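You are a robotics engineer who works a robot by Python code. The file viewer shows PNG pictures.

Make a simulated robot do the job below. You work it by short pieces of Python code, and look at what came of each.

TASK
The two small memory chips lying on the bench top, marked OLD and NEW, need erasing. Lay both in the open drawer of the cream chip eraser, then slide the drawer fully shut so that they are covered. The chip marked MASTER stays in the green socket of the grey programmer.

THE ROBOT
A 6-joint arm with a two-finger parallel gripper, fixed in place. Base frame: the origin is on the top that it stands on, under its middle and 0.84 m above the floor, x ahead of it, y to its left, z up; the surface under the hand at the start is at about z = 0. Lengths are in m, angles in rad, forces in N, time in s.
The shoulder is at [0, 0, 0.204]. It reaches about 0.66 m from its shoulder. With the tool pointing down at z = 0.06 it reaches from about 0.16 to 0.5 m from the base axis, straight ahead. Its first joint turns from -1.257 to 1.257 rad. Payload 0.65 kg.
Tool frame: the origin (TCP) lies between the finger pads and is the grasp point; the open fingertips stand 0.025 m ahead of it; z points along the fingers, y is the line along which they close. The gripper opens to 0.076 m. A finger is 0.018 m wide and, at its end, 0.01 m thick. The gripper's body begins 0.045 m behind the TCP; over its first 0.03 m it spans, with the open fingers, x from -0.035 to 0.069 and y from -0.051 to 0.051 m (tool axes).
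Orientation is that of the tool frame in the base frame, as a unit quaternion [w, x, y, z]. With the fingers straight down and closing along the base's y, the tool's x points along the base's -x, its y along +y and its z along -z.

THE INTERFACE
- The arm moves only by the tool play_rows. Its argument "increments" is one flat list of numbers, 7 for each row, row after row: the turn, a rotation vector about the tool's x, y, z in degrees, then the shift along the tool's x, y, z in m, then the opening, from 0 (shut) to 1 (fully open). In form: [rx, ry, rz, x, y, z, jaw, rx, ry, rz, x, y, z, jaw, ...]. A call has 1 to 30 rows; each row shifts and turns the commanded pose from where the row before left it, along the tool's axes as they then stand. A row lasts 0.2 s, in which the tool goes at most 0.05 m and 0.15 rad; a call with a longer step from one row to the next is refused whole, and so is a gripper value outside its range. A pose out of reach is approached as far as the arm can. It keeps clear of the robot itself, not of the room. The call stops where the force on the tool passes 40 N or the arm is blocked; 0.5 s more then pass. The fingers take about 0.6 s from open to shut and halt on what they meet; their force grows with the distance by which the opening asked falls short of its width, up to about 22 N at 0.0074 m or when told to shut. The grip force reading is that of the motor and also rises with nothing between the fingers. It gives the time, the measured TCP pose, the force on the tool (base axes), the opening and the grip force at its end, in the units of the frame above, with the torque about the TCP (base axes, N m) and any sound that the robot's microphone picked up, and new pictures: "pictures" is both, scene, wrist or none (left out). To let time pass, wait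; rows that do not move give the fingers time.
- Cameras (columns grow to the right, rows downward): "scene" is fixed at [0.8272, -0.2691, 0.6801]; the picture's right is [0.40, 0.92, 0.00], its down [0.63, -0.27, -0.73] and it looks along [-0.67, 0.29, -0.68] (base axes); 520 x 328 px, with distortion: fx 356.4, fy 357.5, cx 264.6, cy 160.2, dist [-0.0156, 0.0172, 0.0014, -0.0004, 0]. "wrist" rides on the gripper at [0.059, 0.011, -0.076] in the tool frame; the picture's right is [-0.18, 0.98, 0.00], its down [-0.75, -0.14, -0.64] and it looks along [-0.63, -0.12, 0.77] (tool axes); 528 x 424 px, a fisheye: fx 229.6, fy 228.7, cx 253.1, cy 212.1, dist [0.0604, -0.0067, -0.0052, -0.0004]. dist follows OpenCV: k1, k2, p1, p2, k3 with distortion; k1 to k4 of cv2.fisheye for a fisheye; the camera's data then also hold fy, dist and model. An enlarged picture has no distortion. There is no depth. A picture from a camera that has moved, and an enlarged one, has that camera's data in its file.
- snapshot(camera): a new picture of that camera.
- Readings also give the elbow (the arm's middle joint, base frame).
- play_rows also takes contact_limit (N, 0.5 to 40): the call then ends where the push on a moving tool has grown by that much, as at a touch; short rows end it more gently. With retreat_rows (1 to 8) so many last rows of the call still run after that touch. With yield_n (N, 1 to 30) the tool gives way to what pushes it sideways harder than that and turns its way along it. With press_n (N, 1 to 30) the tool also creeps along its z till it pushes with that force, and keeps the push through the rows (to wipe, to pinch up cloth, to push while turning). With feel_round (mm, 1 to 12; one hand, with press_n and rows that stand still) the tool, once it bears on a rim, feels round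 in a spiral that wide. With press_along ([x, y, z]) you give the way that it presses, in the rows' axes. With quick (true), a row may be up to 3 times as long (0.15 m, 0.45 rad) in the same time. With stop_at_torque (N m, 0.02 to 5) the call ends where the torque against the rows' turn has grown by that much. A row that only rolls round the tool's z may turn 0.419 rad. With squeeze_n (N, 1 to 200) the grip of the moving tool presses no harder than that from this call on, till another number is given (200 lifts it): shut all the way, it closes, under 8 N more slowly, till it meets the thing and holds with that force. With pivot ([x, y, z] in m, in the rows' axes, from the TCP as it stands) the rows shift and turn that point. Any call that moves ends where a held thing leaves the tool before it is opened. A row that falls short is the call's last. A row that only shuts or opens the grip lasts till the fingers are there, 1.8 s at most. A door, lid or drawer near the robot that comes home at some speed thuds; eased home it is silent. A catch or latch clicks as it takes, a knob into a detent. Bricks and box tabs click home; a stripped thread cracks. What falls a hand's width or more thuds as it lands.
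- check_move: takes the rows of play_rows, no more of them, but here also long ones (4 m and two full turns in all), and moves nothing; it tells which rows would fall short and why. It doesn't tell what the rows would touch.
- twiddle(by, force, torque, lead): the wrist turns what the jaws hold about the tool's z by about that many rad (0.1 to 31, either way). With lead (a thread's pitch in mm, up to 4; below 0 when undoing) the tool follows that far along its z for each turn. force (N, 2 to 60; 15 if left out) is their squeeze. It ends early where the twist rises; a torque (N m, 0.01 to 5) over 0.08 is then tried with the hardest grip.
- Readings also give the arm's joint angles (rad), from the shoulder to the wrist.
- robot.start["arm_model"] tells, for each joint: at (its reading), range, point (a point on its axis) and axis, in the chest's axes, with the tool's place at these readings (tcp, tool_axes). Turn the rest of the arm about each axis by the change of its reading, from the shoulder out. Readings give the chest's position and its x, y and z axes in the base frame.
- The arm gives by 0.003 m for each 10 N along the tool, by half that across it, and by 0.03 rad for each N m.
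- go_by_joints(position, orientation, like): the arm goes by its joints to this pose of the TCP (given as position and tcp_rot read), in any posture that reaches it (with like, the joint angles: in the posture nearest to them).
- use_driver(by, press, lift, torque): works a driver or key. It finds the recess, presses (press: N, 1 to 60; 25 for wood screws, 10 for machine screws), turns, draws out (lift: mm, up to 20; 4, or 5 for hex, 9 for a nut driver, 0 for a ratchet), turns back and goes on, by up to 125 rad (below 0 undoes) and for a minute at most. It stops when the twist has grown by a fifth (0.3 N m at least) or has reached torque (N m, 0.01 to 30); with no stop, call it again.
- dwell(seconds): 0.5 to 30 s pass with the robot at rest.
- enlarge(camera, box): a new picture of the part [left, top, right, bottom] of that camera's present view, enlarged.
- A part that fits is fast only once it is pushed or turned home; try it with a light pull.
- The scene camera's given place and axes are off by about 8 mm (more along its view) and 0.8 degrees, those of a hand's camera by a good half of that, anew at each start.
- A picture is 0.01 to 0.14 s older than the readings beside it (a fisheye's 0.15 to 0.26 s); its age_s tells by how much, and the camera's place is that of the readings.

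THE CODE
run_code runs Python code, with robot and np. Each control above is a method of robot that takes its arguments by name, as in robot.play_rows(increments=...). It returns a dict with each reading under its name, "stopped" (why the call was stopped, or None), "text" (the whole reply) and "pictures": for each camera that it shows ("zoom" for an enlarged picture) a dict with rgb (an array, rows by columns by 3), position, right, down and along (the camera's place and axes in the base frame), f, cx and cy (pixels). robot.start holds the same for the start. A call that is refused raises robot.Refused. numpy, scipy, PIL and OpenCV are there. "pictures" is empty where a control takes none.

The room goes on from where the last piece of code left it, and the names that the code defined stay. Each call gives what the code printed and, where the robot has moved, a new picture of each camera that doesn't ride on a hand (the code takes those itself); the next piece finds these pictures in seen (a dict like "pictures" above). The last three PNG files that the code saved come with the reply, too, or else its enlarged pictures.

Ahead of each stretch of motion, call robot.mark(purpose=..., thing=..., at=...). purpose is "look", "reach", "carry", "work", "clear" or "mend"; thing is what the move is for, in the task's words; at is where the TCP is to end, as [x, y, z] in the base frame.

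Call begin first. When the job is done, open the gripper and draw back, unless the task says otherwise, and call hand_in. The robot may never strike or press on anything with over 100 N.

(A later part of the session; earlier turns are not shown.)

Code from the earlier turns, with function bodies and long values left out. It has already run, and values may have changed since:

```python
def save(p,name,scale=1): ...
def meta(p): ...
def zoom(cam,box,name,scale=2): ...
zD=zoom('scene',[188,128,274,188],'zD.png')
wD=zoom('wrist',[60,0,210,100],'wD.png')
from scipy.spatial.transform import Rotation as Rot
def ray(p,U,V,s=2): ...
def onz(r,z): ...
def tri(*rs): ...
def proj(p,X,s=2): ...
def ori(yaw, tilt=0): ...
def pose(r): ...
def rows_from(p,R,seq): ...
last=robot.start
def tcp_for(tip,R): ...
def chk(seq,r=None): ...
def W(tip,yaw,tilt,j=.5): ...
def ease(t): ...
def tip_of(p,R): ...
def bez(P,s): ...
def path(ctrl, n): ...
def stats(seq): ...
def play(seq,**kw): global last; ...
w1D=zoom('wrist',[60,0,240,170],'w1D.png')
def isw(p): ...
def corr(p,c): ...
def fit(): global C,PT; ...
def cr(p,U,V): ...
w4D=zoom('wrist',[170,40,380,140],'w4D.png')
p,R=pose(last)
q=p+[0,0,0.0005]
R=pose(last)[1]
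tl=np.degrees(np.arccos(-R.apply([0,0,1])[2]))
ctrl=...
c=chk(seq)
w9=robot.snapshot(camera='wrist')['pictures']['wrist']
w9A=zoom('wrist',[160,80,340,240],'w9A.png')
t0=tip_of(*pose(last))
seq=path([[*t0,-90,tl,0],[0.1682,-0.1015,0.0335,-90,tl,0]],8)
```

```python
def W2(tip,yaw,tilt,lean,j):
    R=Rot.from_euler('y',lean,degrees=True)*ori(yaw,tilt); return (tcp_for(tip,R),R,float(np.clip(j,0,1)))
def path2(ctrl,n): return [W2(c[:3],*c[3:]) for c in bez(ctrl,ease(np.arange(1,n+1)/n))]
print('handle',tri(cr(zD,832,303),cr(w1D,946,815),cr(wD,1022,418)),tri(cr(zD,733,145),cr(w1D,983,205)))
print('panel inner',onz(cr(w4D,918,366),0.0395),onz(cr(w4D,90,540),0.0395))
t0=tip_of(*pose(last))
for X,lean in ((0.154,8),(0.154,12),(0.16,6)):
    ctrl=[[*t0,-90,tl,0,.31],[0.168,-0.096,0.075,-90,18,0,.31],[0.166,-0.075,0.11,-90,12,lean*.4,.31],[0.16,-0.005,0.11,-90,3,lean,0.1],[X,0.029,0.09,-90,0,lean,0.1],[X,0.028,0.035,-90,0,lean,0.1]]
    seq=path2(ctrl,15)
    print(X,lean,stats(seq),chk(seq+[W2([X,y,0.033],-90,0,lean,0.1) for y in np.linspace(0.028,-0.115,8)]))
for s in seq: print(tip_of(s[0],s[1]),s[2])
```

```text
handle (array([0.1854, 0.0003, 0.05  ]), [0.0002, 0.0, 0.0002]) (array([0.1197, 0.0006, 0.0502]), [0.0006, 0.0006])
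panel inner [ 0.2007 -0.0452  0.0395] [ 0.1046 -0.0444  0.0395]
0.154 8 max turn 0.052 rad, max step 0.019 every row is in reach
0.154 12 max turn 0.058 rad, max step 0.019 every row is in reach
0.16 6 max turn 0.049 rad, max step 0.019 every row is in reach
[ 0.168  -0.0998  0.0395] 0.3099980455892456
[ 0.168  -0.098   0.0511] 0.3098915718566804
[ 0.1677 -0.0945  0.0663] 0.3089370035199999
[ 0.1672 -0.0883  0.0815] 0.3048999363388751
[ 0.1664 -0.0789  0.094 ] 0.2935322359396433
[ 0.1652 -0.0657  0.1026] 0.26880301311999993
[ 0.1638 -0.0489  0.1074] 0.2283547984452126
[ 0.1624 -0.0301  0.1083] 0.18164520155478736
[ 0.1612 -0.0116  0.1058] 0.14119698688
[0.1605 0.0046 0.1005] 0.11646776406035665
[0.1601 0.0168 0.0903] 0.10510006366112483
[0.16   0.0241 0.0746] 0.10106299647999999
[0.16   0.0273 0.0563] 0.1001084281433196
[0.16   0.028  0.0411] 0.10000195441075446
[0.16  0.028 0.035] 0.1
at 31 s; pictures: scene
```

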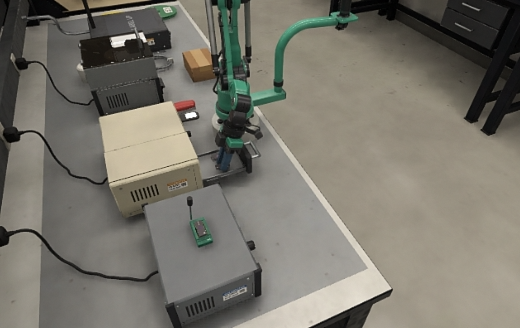

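```python
p,R=pose(last)
robot.mark(purpose='clear',thing='chip marked OLD',at=[float(x) for x in p])
play([(p,R,0.31)])
assert last['width']>0.019
t0=tip_of(*pose(last)); X,lean=0.154,8
ctrl=[[*t0,-90,tl,0,.31],[0.168,-0.096,0.075,-90,18,0,.31],[0.166,-0.075,0.11,-90,12,lean*.4,.31],[0.16,-0.005,0.11,-90,3,lean,0],[X,0.029,0.09,-90,0,lean,0],[X,0.026,0.037,-90,0,lean,0]]
seq=path2(ctrl,14); c=chk(seq); assert c.startswith('every'),c
robot.mark(purpose='reach',thing='drawer of the chip eraser',at=[float(x) for x in seq[-1][0]])
play(seq)
z11=zoom('scene',[188,128,274,188],'z11.png')
w11=robot.snapshot(camera='wrist')['pictures']['wrist']; save(w11,'w11.png',2)
```

```text
time_s: 31.5
position: [0.168, -0.0918, 0.0585]
tcp_rot: [0.123, 0.696, 0.697, -0.122]
ft_force: [-0.6, -1.3, 0.4]
mean force: [-0.08, 0.16, 0.11]
moment: [0.0, -0.01, 0.02]
width: 0.0259
finger_force: 0.1
joint angles: [0.209, 0.037, 0.0, 2.812, -0.342, 1.499, 1.37]
elbow: [0.0067, -0.0041, 0.4035]
joints allow a turn about the tool's z of: [1.571, -4.363]
chest position: [-0.0004, 0.0003, 0.2041]
chest axes: [[1.0, 0.0, 0.0], [0.0, 1.0, 0.0], [0.0, 0.0, 1.0]]
tip [ 0.168  -0.1003  0.035 ] err [0. 0. 0.] [0. 0. 0.]
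time_s: 34.8
position: [0.1594, 0.0256, 0.0613]
tcp_rot: [-0.048, 0.706, 0.705, -0.051]
ft_force: [0.2, -0.4, -0.2]
moment: [-0.01, 0.0, 0.02]
width: 0.0002
finger_force: 6.9
joint angles: [-0.14, -0.044, 0.0, 2.66, 0.016, 1.71, 1.712]
elbow: [-0.007, 0.0002, 0.4048]
joints allow a turn about the tool's z of: [1.222, -4.712]
chest position: [-0.0004, 0.0003, 0.2041]
chest axes: [[1.0, 0.0, 0.0], [0.0, 1.0, 0.0], [0.0, 0.0, 1.0]]
tip [0.1559 0.0255 0.0365] err [ 0.0019 -0.0004 -0.0005] [-0.2481  0.0269 -0.0639]
z11.png {'position': array([ 0.8272, -0.2691,  0.6801]), 'right': array([0.395 , 0.9187, 0.    ]), 'down': array([ 0.6272, -0.2696, -0.7307]), 'along': array([-0.6713,  0.2886, -0.6827]), 'f': 1949.1, 'cx': 443.7, 'cy': 175.6, 'age_s': 0.091, 'rgb': (327, 520, 3)}
at 35 s; pictures: scene, z11.png, w11.png
```

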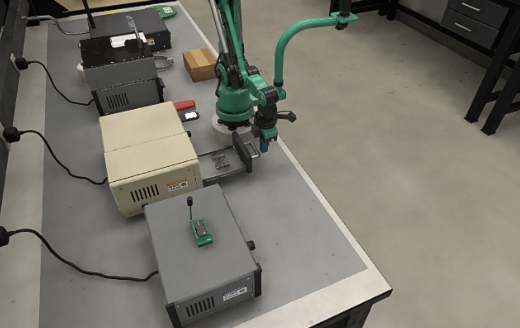

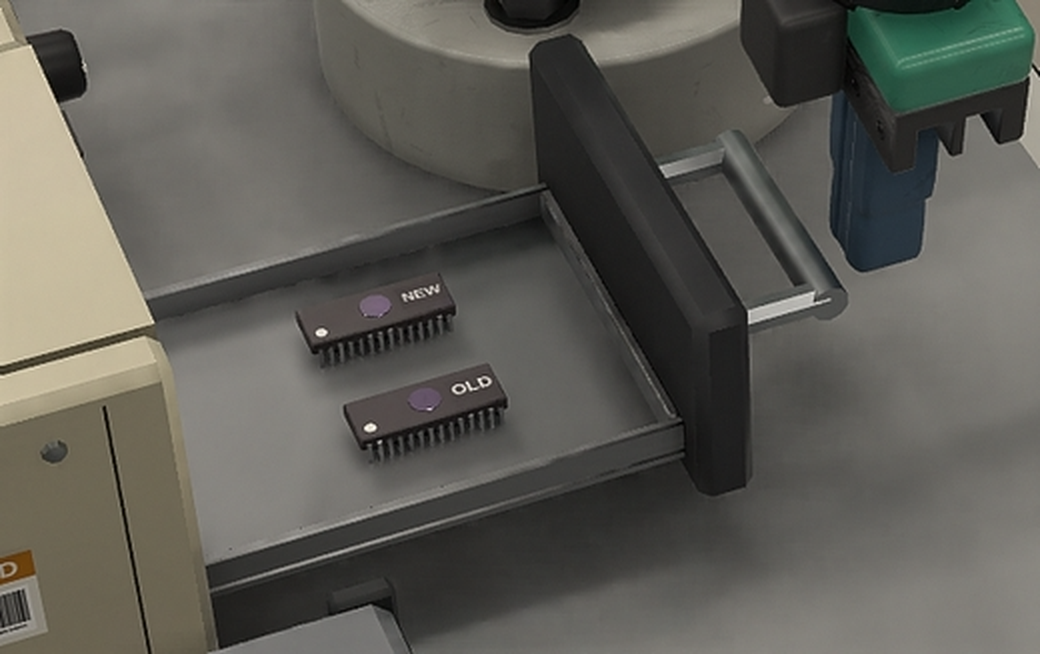

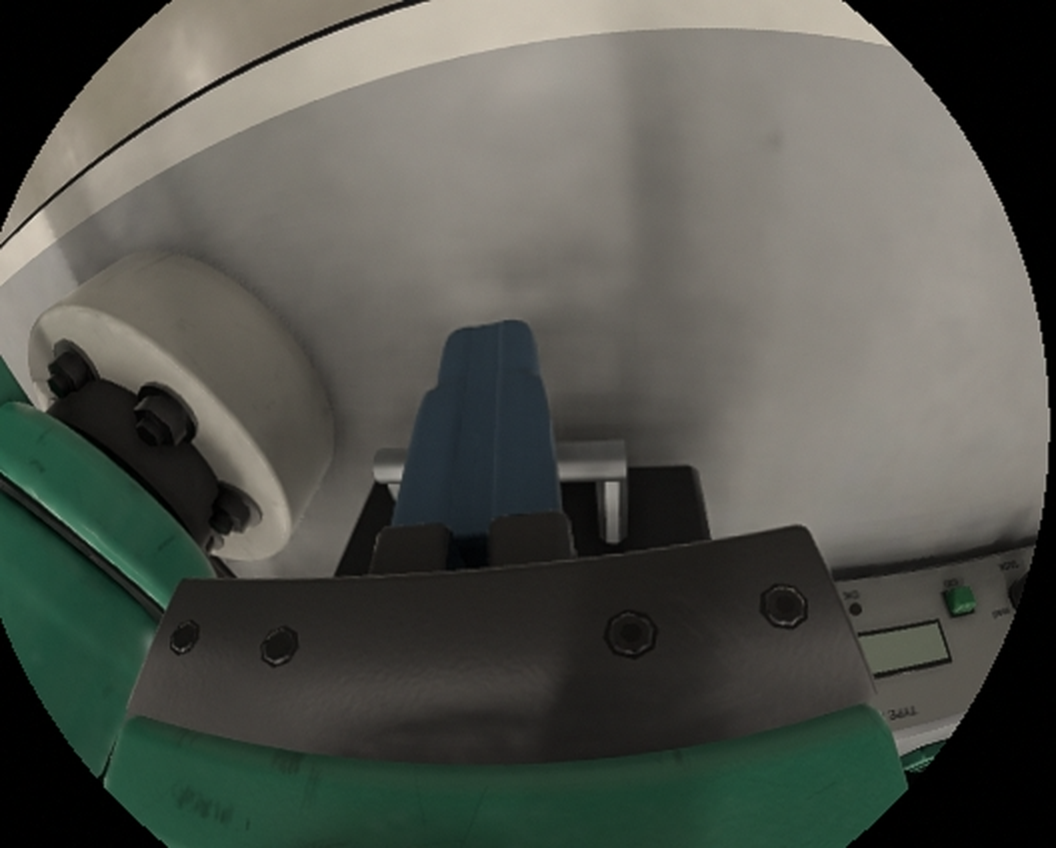

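```python
t0=tip_of(*pose(last))
ys=np.r_[np.linspace(t0[1],-0.096,22)[1:],np.linspace(-0.096,-0.112,10)[1:]]
seq=[W2([0.155,y,0.0365],-90,0,lean,0) for y in ys]
robot.mark(purpose='work',thing='drawer of the chip eraser',at=[float(x) for x in W2([0.155,-0.107,0.0365],-90,0,lean,0)[0]])
play(seq,contact_limit=12)
z12=zoom('scene',[165,120,265,195],'z12.png')
w12=robot.snapshot(camera='wrist')['pictures']['wrist']; save(w12,'w12.png',2)
w12A=zoom('wrist',[270,190,400,290],'w12A.png')
```

```text
time_s: 41.7
position: [0.1573, -0.1066, 0.0625]
tcp_rot: [-0.052, 0.706, 0.705, -0.046]
ft_force: [-0.5, 0.4, -0.1]
moment: [0.02, 0.02, 0.04]
width: 0.0002
finger_force: 6.9
joint angles: [0.538, 0.084, 0.0, 2.66, -0.066, 1.691, 1.031]
elbow: [0.0148, -0.0092, 0.4036]
joints allow a turn about the tool's z of: [1.92, -4.014]
chest position: [-0.0004, 0.0003, 0.2041]
chest axes: [[1.0, 0.0, 0.0], [0.0, 1.0, 0.0], [0.0, 0.0, 1.0]]
heard: click
stopped in row 29: the force on the tool changed by as much as was asked; the commanded pose now lies on the row's line, as far along as the tool got
tip [ 0.1538 -0.1064  0.0377] err [-0.0012  0.0054  0.0012] [ 0.4793 -0.0539 -0.1147]
z12.png {'position': array([ 0.8272, -0.2691,  0.6801]), 'right': array([0.395 , 0.9187, 0.    ]), 'down': array([ 0.6272, -0.2696, -0.7307]), 'along': array([-0.6713,  0.2886, -0.6827]), 'f': 1558.9, 'cx': 477.0, 'cy': 175.6, 'age_s': 0.089, 'rgb': (327, 520, 3)}
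w12A.png {'position': array([ 0.1781, -0.0484,  0.136 ]), 'right': array([ 0.9731, -0.1855, -0.1365]), 'down': array([-0.0525, -0.7557,  0.6528]), 'along': array([-0.2243, -0.6281, -0.7451]), 'f': 779.1, 'cx': -57.8, 'cy': 150.6, 'age_s': 0.204, 'rgb': (528, 528, 3)}
at 42 s; pictures: scene, z12.png, w12.png, w12A.png
```

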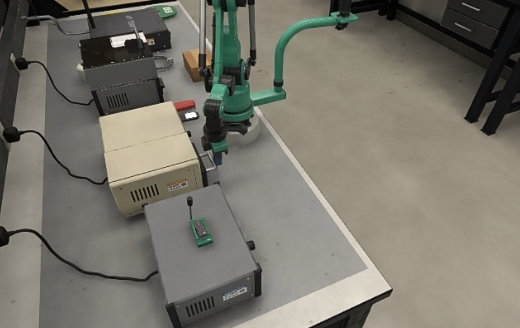

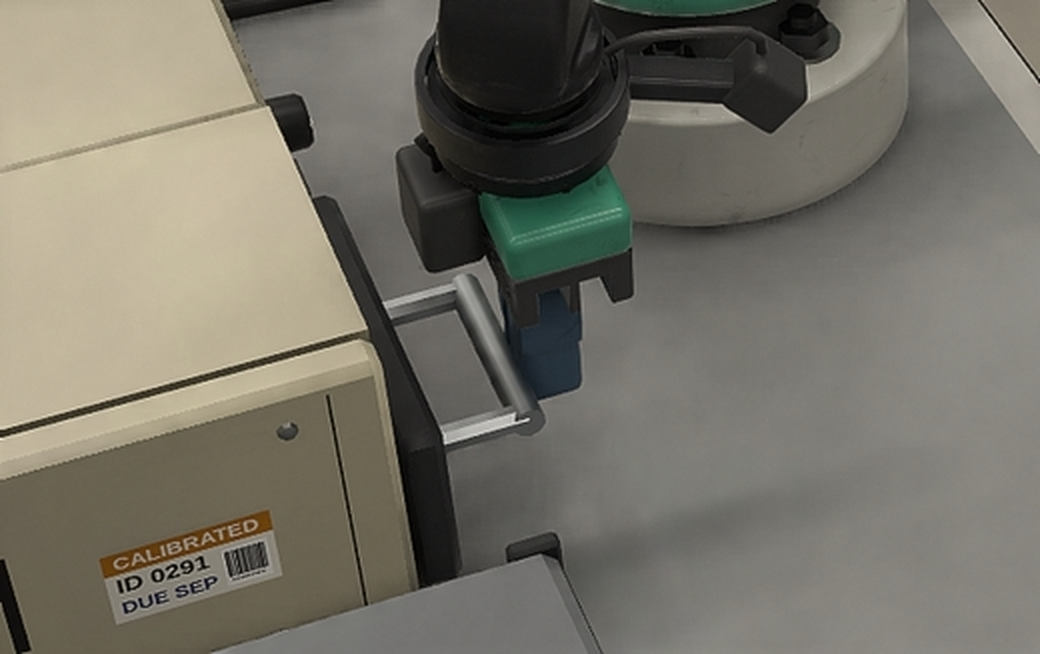

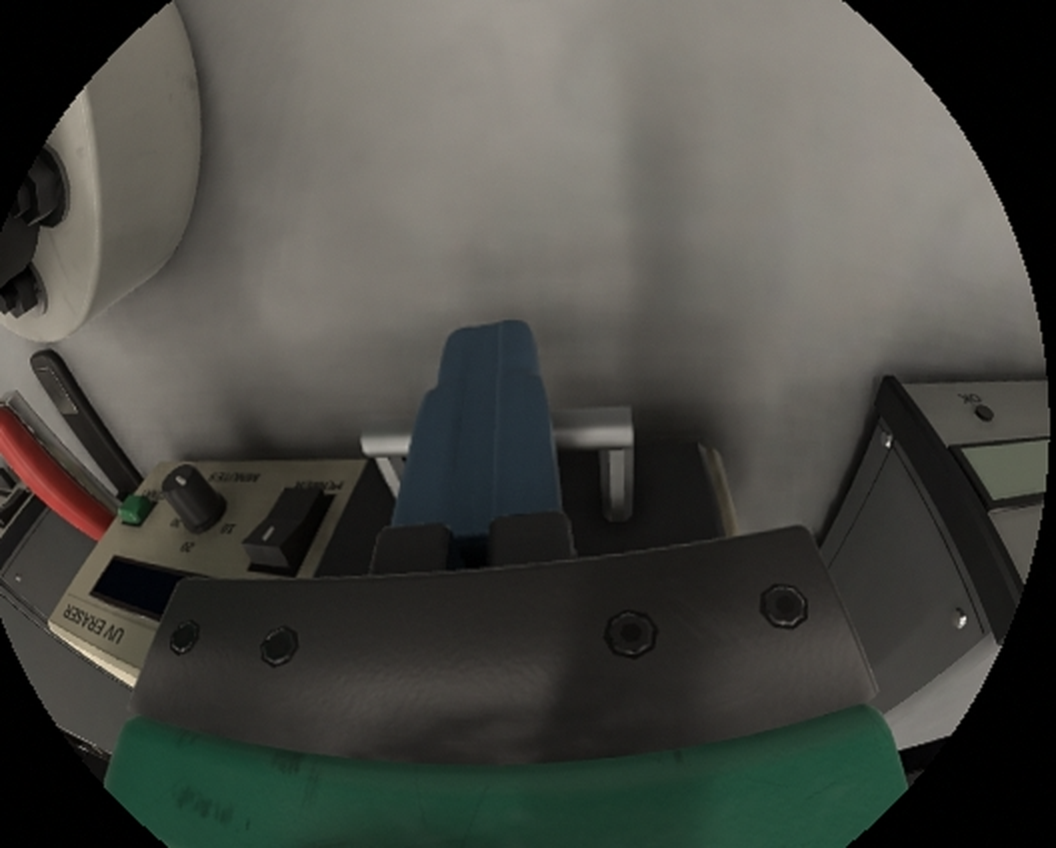

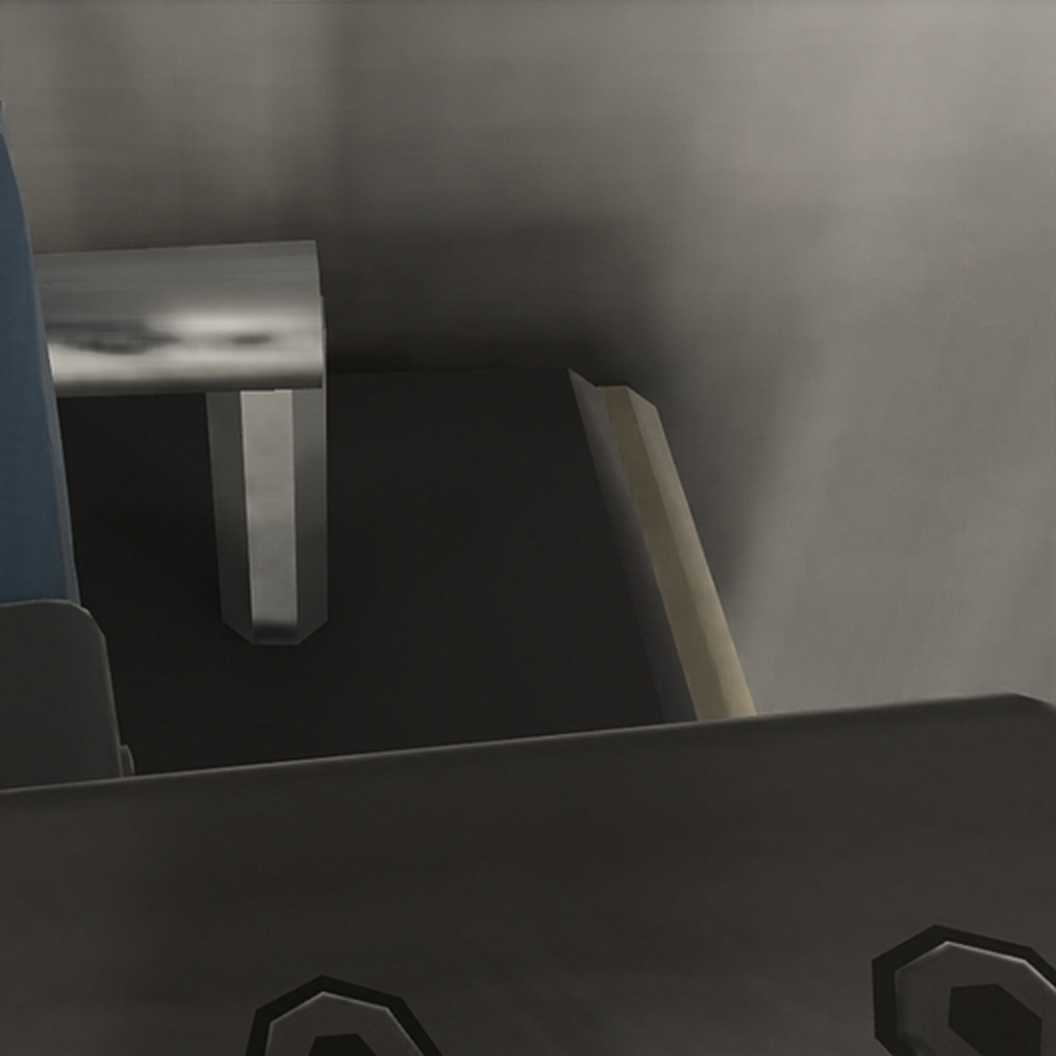

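```python
print(onz(cr(z12,530,421),0.05),onz(cr(zD,832,303),0.05))
z13=zoom('scene',[192,158,222,190],'z13.png')
t0=tip_of(*pose(last))
ctrl=[[*t0,-90,0,lean,0],[0.162,-0.08,0.05,-90,0,lean,0],[0.20,-0.05,0.10,-90,0,4,0.8],[0.23,-0.03,0.15,-90,0,0,1]]
seq=path2(ctrl,9); print(stats(seq),chk(seq))
```

```text
[ 0.1848 -0.1201  0.05  ] [0.1855 0.0004 0.05  ]
z13.png {'position': array([ 0.8272, -0.2691,  0.6801]), 'right': array([0.395 , 0.9187, 0.    ]), 'down': array([ 0.6272, -0.2696, -0.7307]), 'along': array([-0.6713,  0.2886, -0.6827]), 'f': 3650.8, 'cx': 849.8, 'cy': 22.8, 'age_s': 0.089, 'rgb': (327, 520, 3)}
max turn 0.029 rad, max step 0.028 every row is in reach
at 42 s; pictures: scene, z13.png
```

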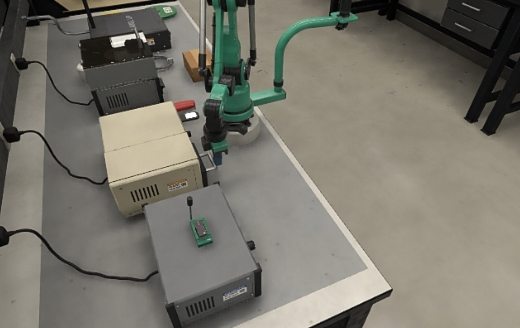

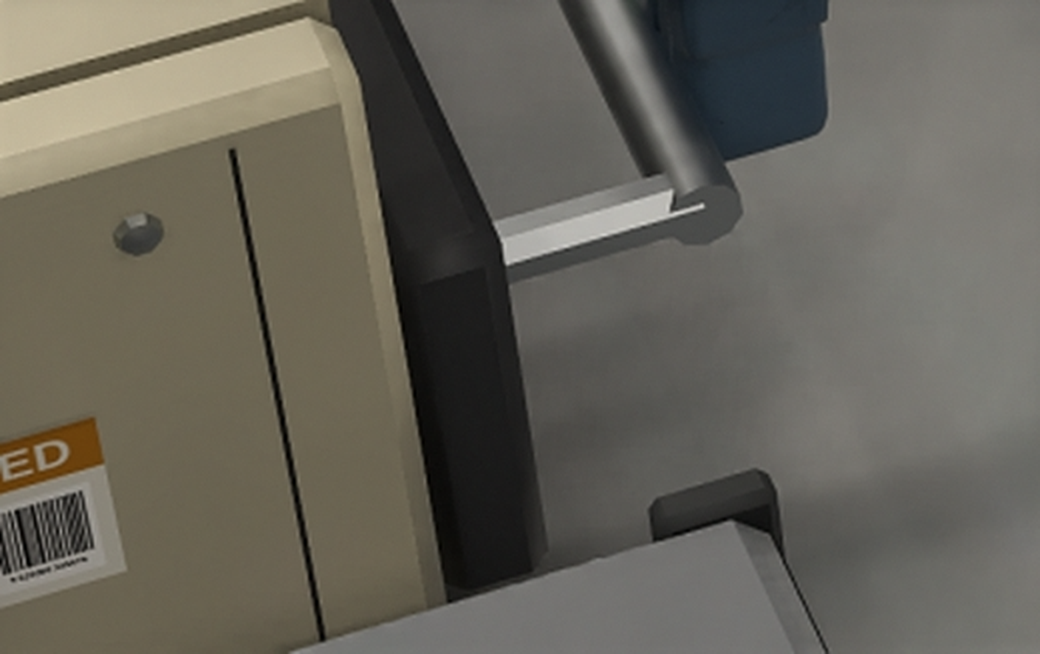

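```python
robot.mark(purpose='clear',thing='drawer of the chip eraser',at=[float(x) for x in seq[-1][0]])
play(seq)
z14=zoom('scene',[165,120,265,195],'z14.png')
z15=zoom('scene',[175,192,235,250],'z15.png')
w14=robot.snapshot(camera='wrist')['pictures']['wrist']; save(w14,'w14.png',2)
```

```text
time_s: 43.9
position: [0.2312, -0.0286, 0.1741]
tcp_rot: [-0.002, 0.708, 0.706, -0.002]
ft_force: [0.7, 1.0, 0.4]
moment: [-0.01, -0.01, 0.02]
width: 0.0746
finger_force: 0.1
joint angles: [0.124, -0.298, 0.0, 1.852, -0.002, 1.576, 1.449]
elbow: [-0.0592, 0.0087, 0.3953]
joints allow a turn about the tool's z of: [1.571, -4.363]
chest position: [-0.0004, 0.0003, 0.2041]
chest axes: [[1.0, 0.0, 0.0], [0.0, 1.0, 0.0], [0.0, 0.0, 1.0]]
tip [ 0.2311 -0.0286  0.1491] err [ 0.0012  0.0014 -0.0009] [-0.      0.3242 -0.1621]
z14.png {'position': array([ 0.8272, -0.2691,  0.6801]), 'right': array([0.395 , 0.9187, 0.    ]), 'down': array([ 0.6272, -0.2696, -0.7307]), 'along': array([-0.6713,  0.2886, -0.6827]), 'f': 1558.9, 'cx': 477.0, 'cy': 175.6, 'age_s': 0.101, 'rgb': (327, 520, 3)}
z15.png {'position': array([ 0.8272, -0.2691,  0.6801]), 'right': array([0.395 , 0.9187, 0.    ]), 'down': array([ 0.6272, -0.2696, -0.7307]), 'along': array([-0.6713,  0.2886, -0.6827]), 'f': 2018.9, 'cx': 597.7, 'cy': -179.8, 'age_s': 0.101, 'rgb': (327, 520, 3)}
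at 44 s; pictures: scene, z14.png, z15.png, w14.png
```

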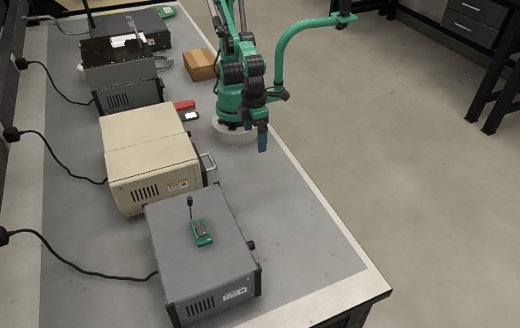

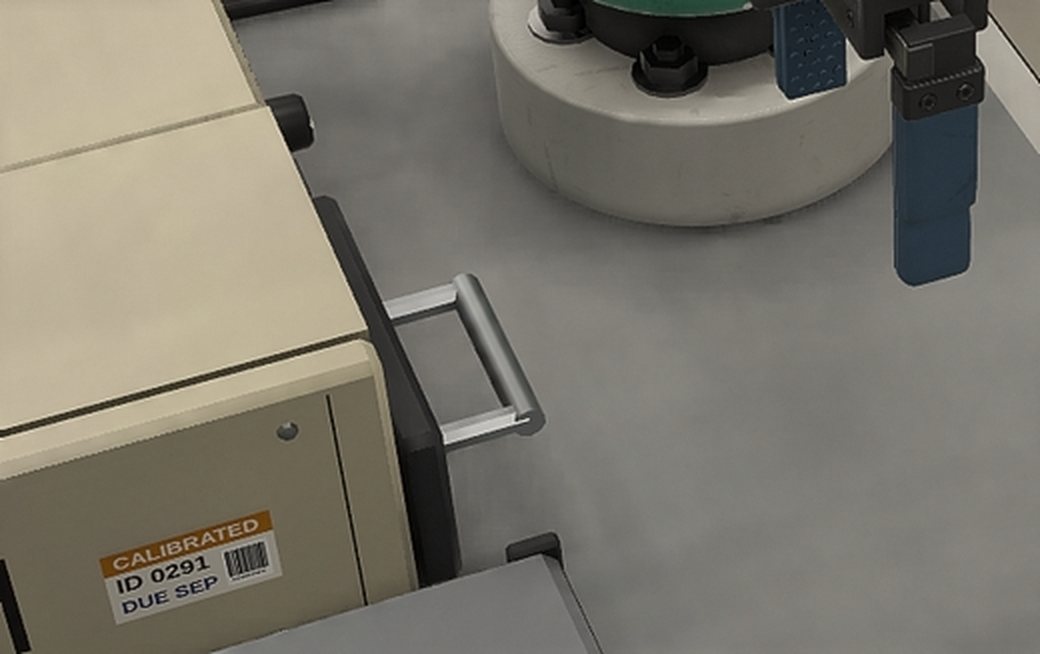

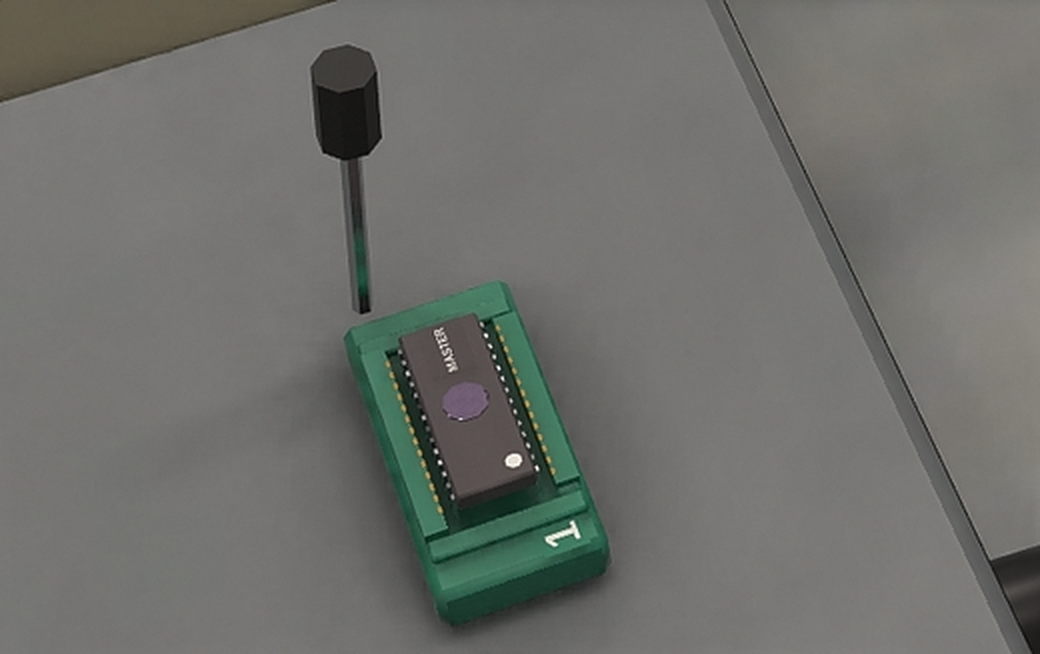

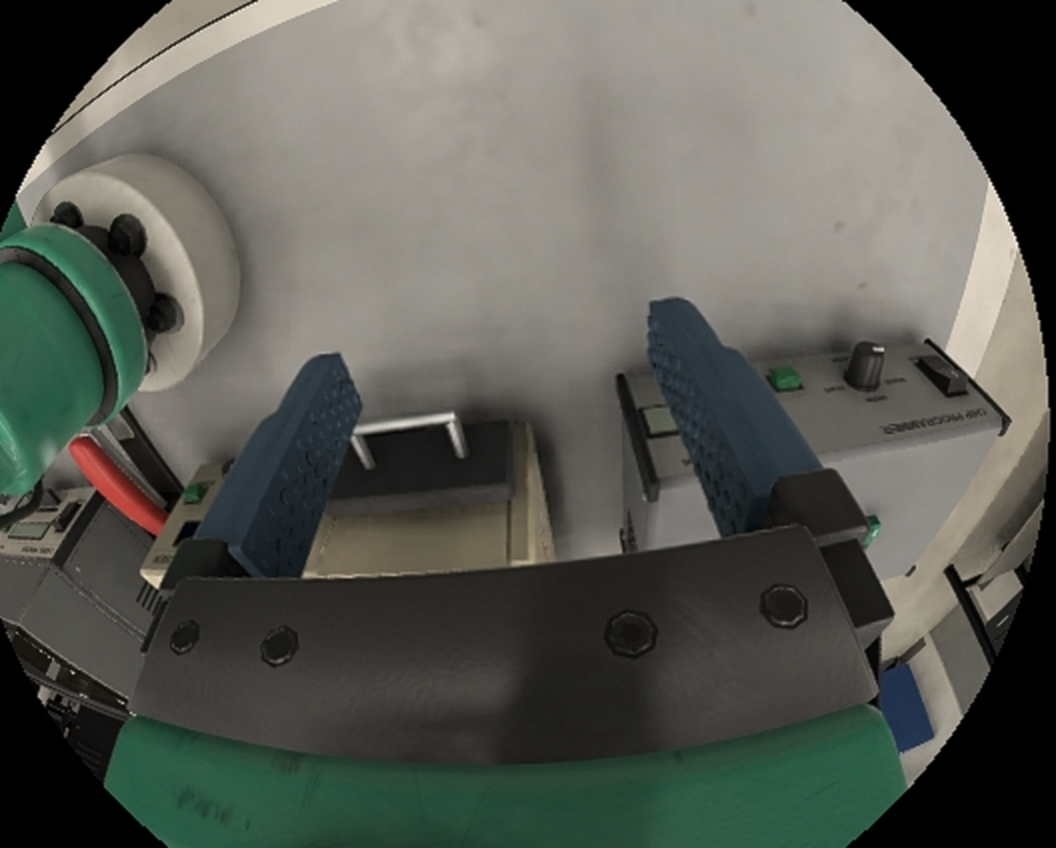

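Request:
hand_in()

```text
Handed in.
```

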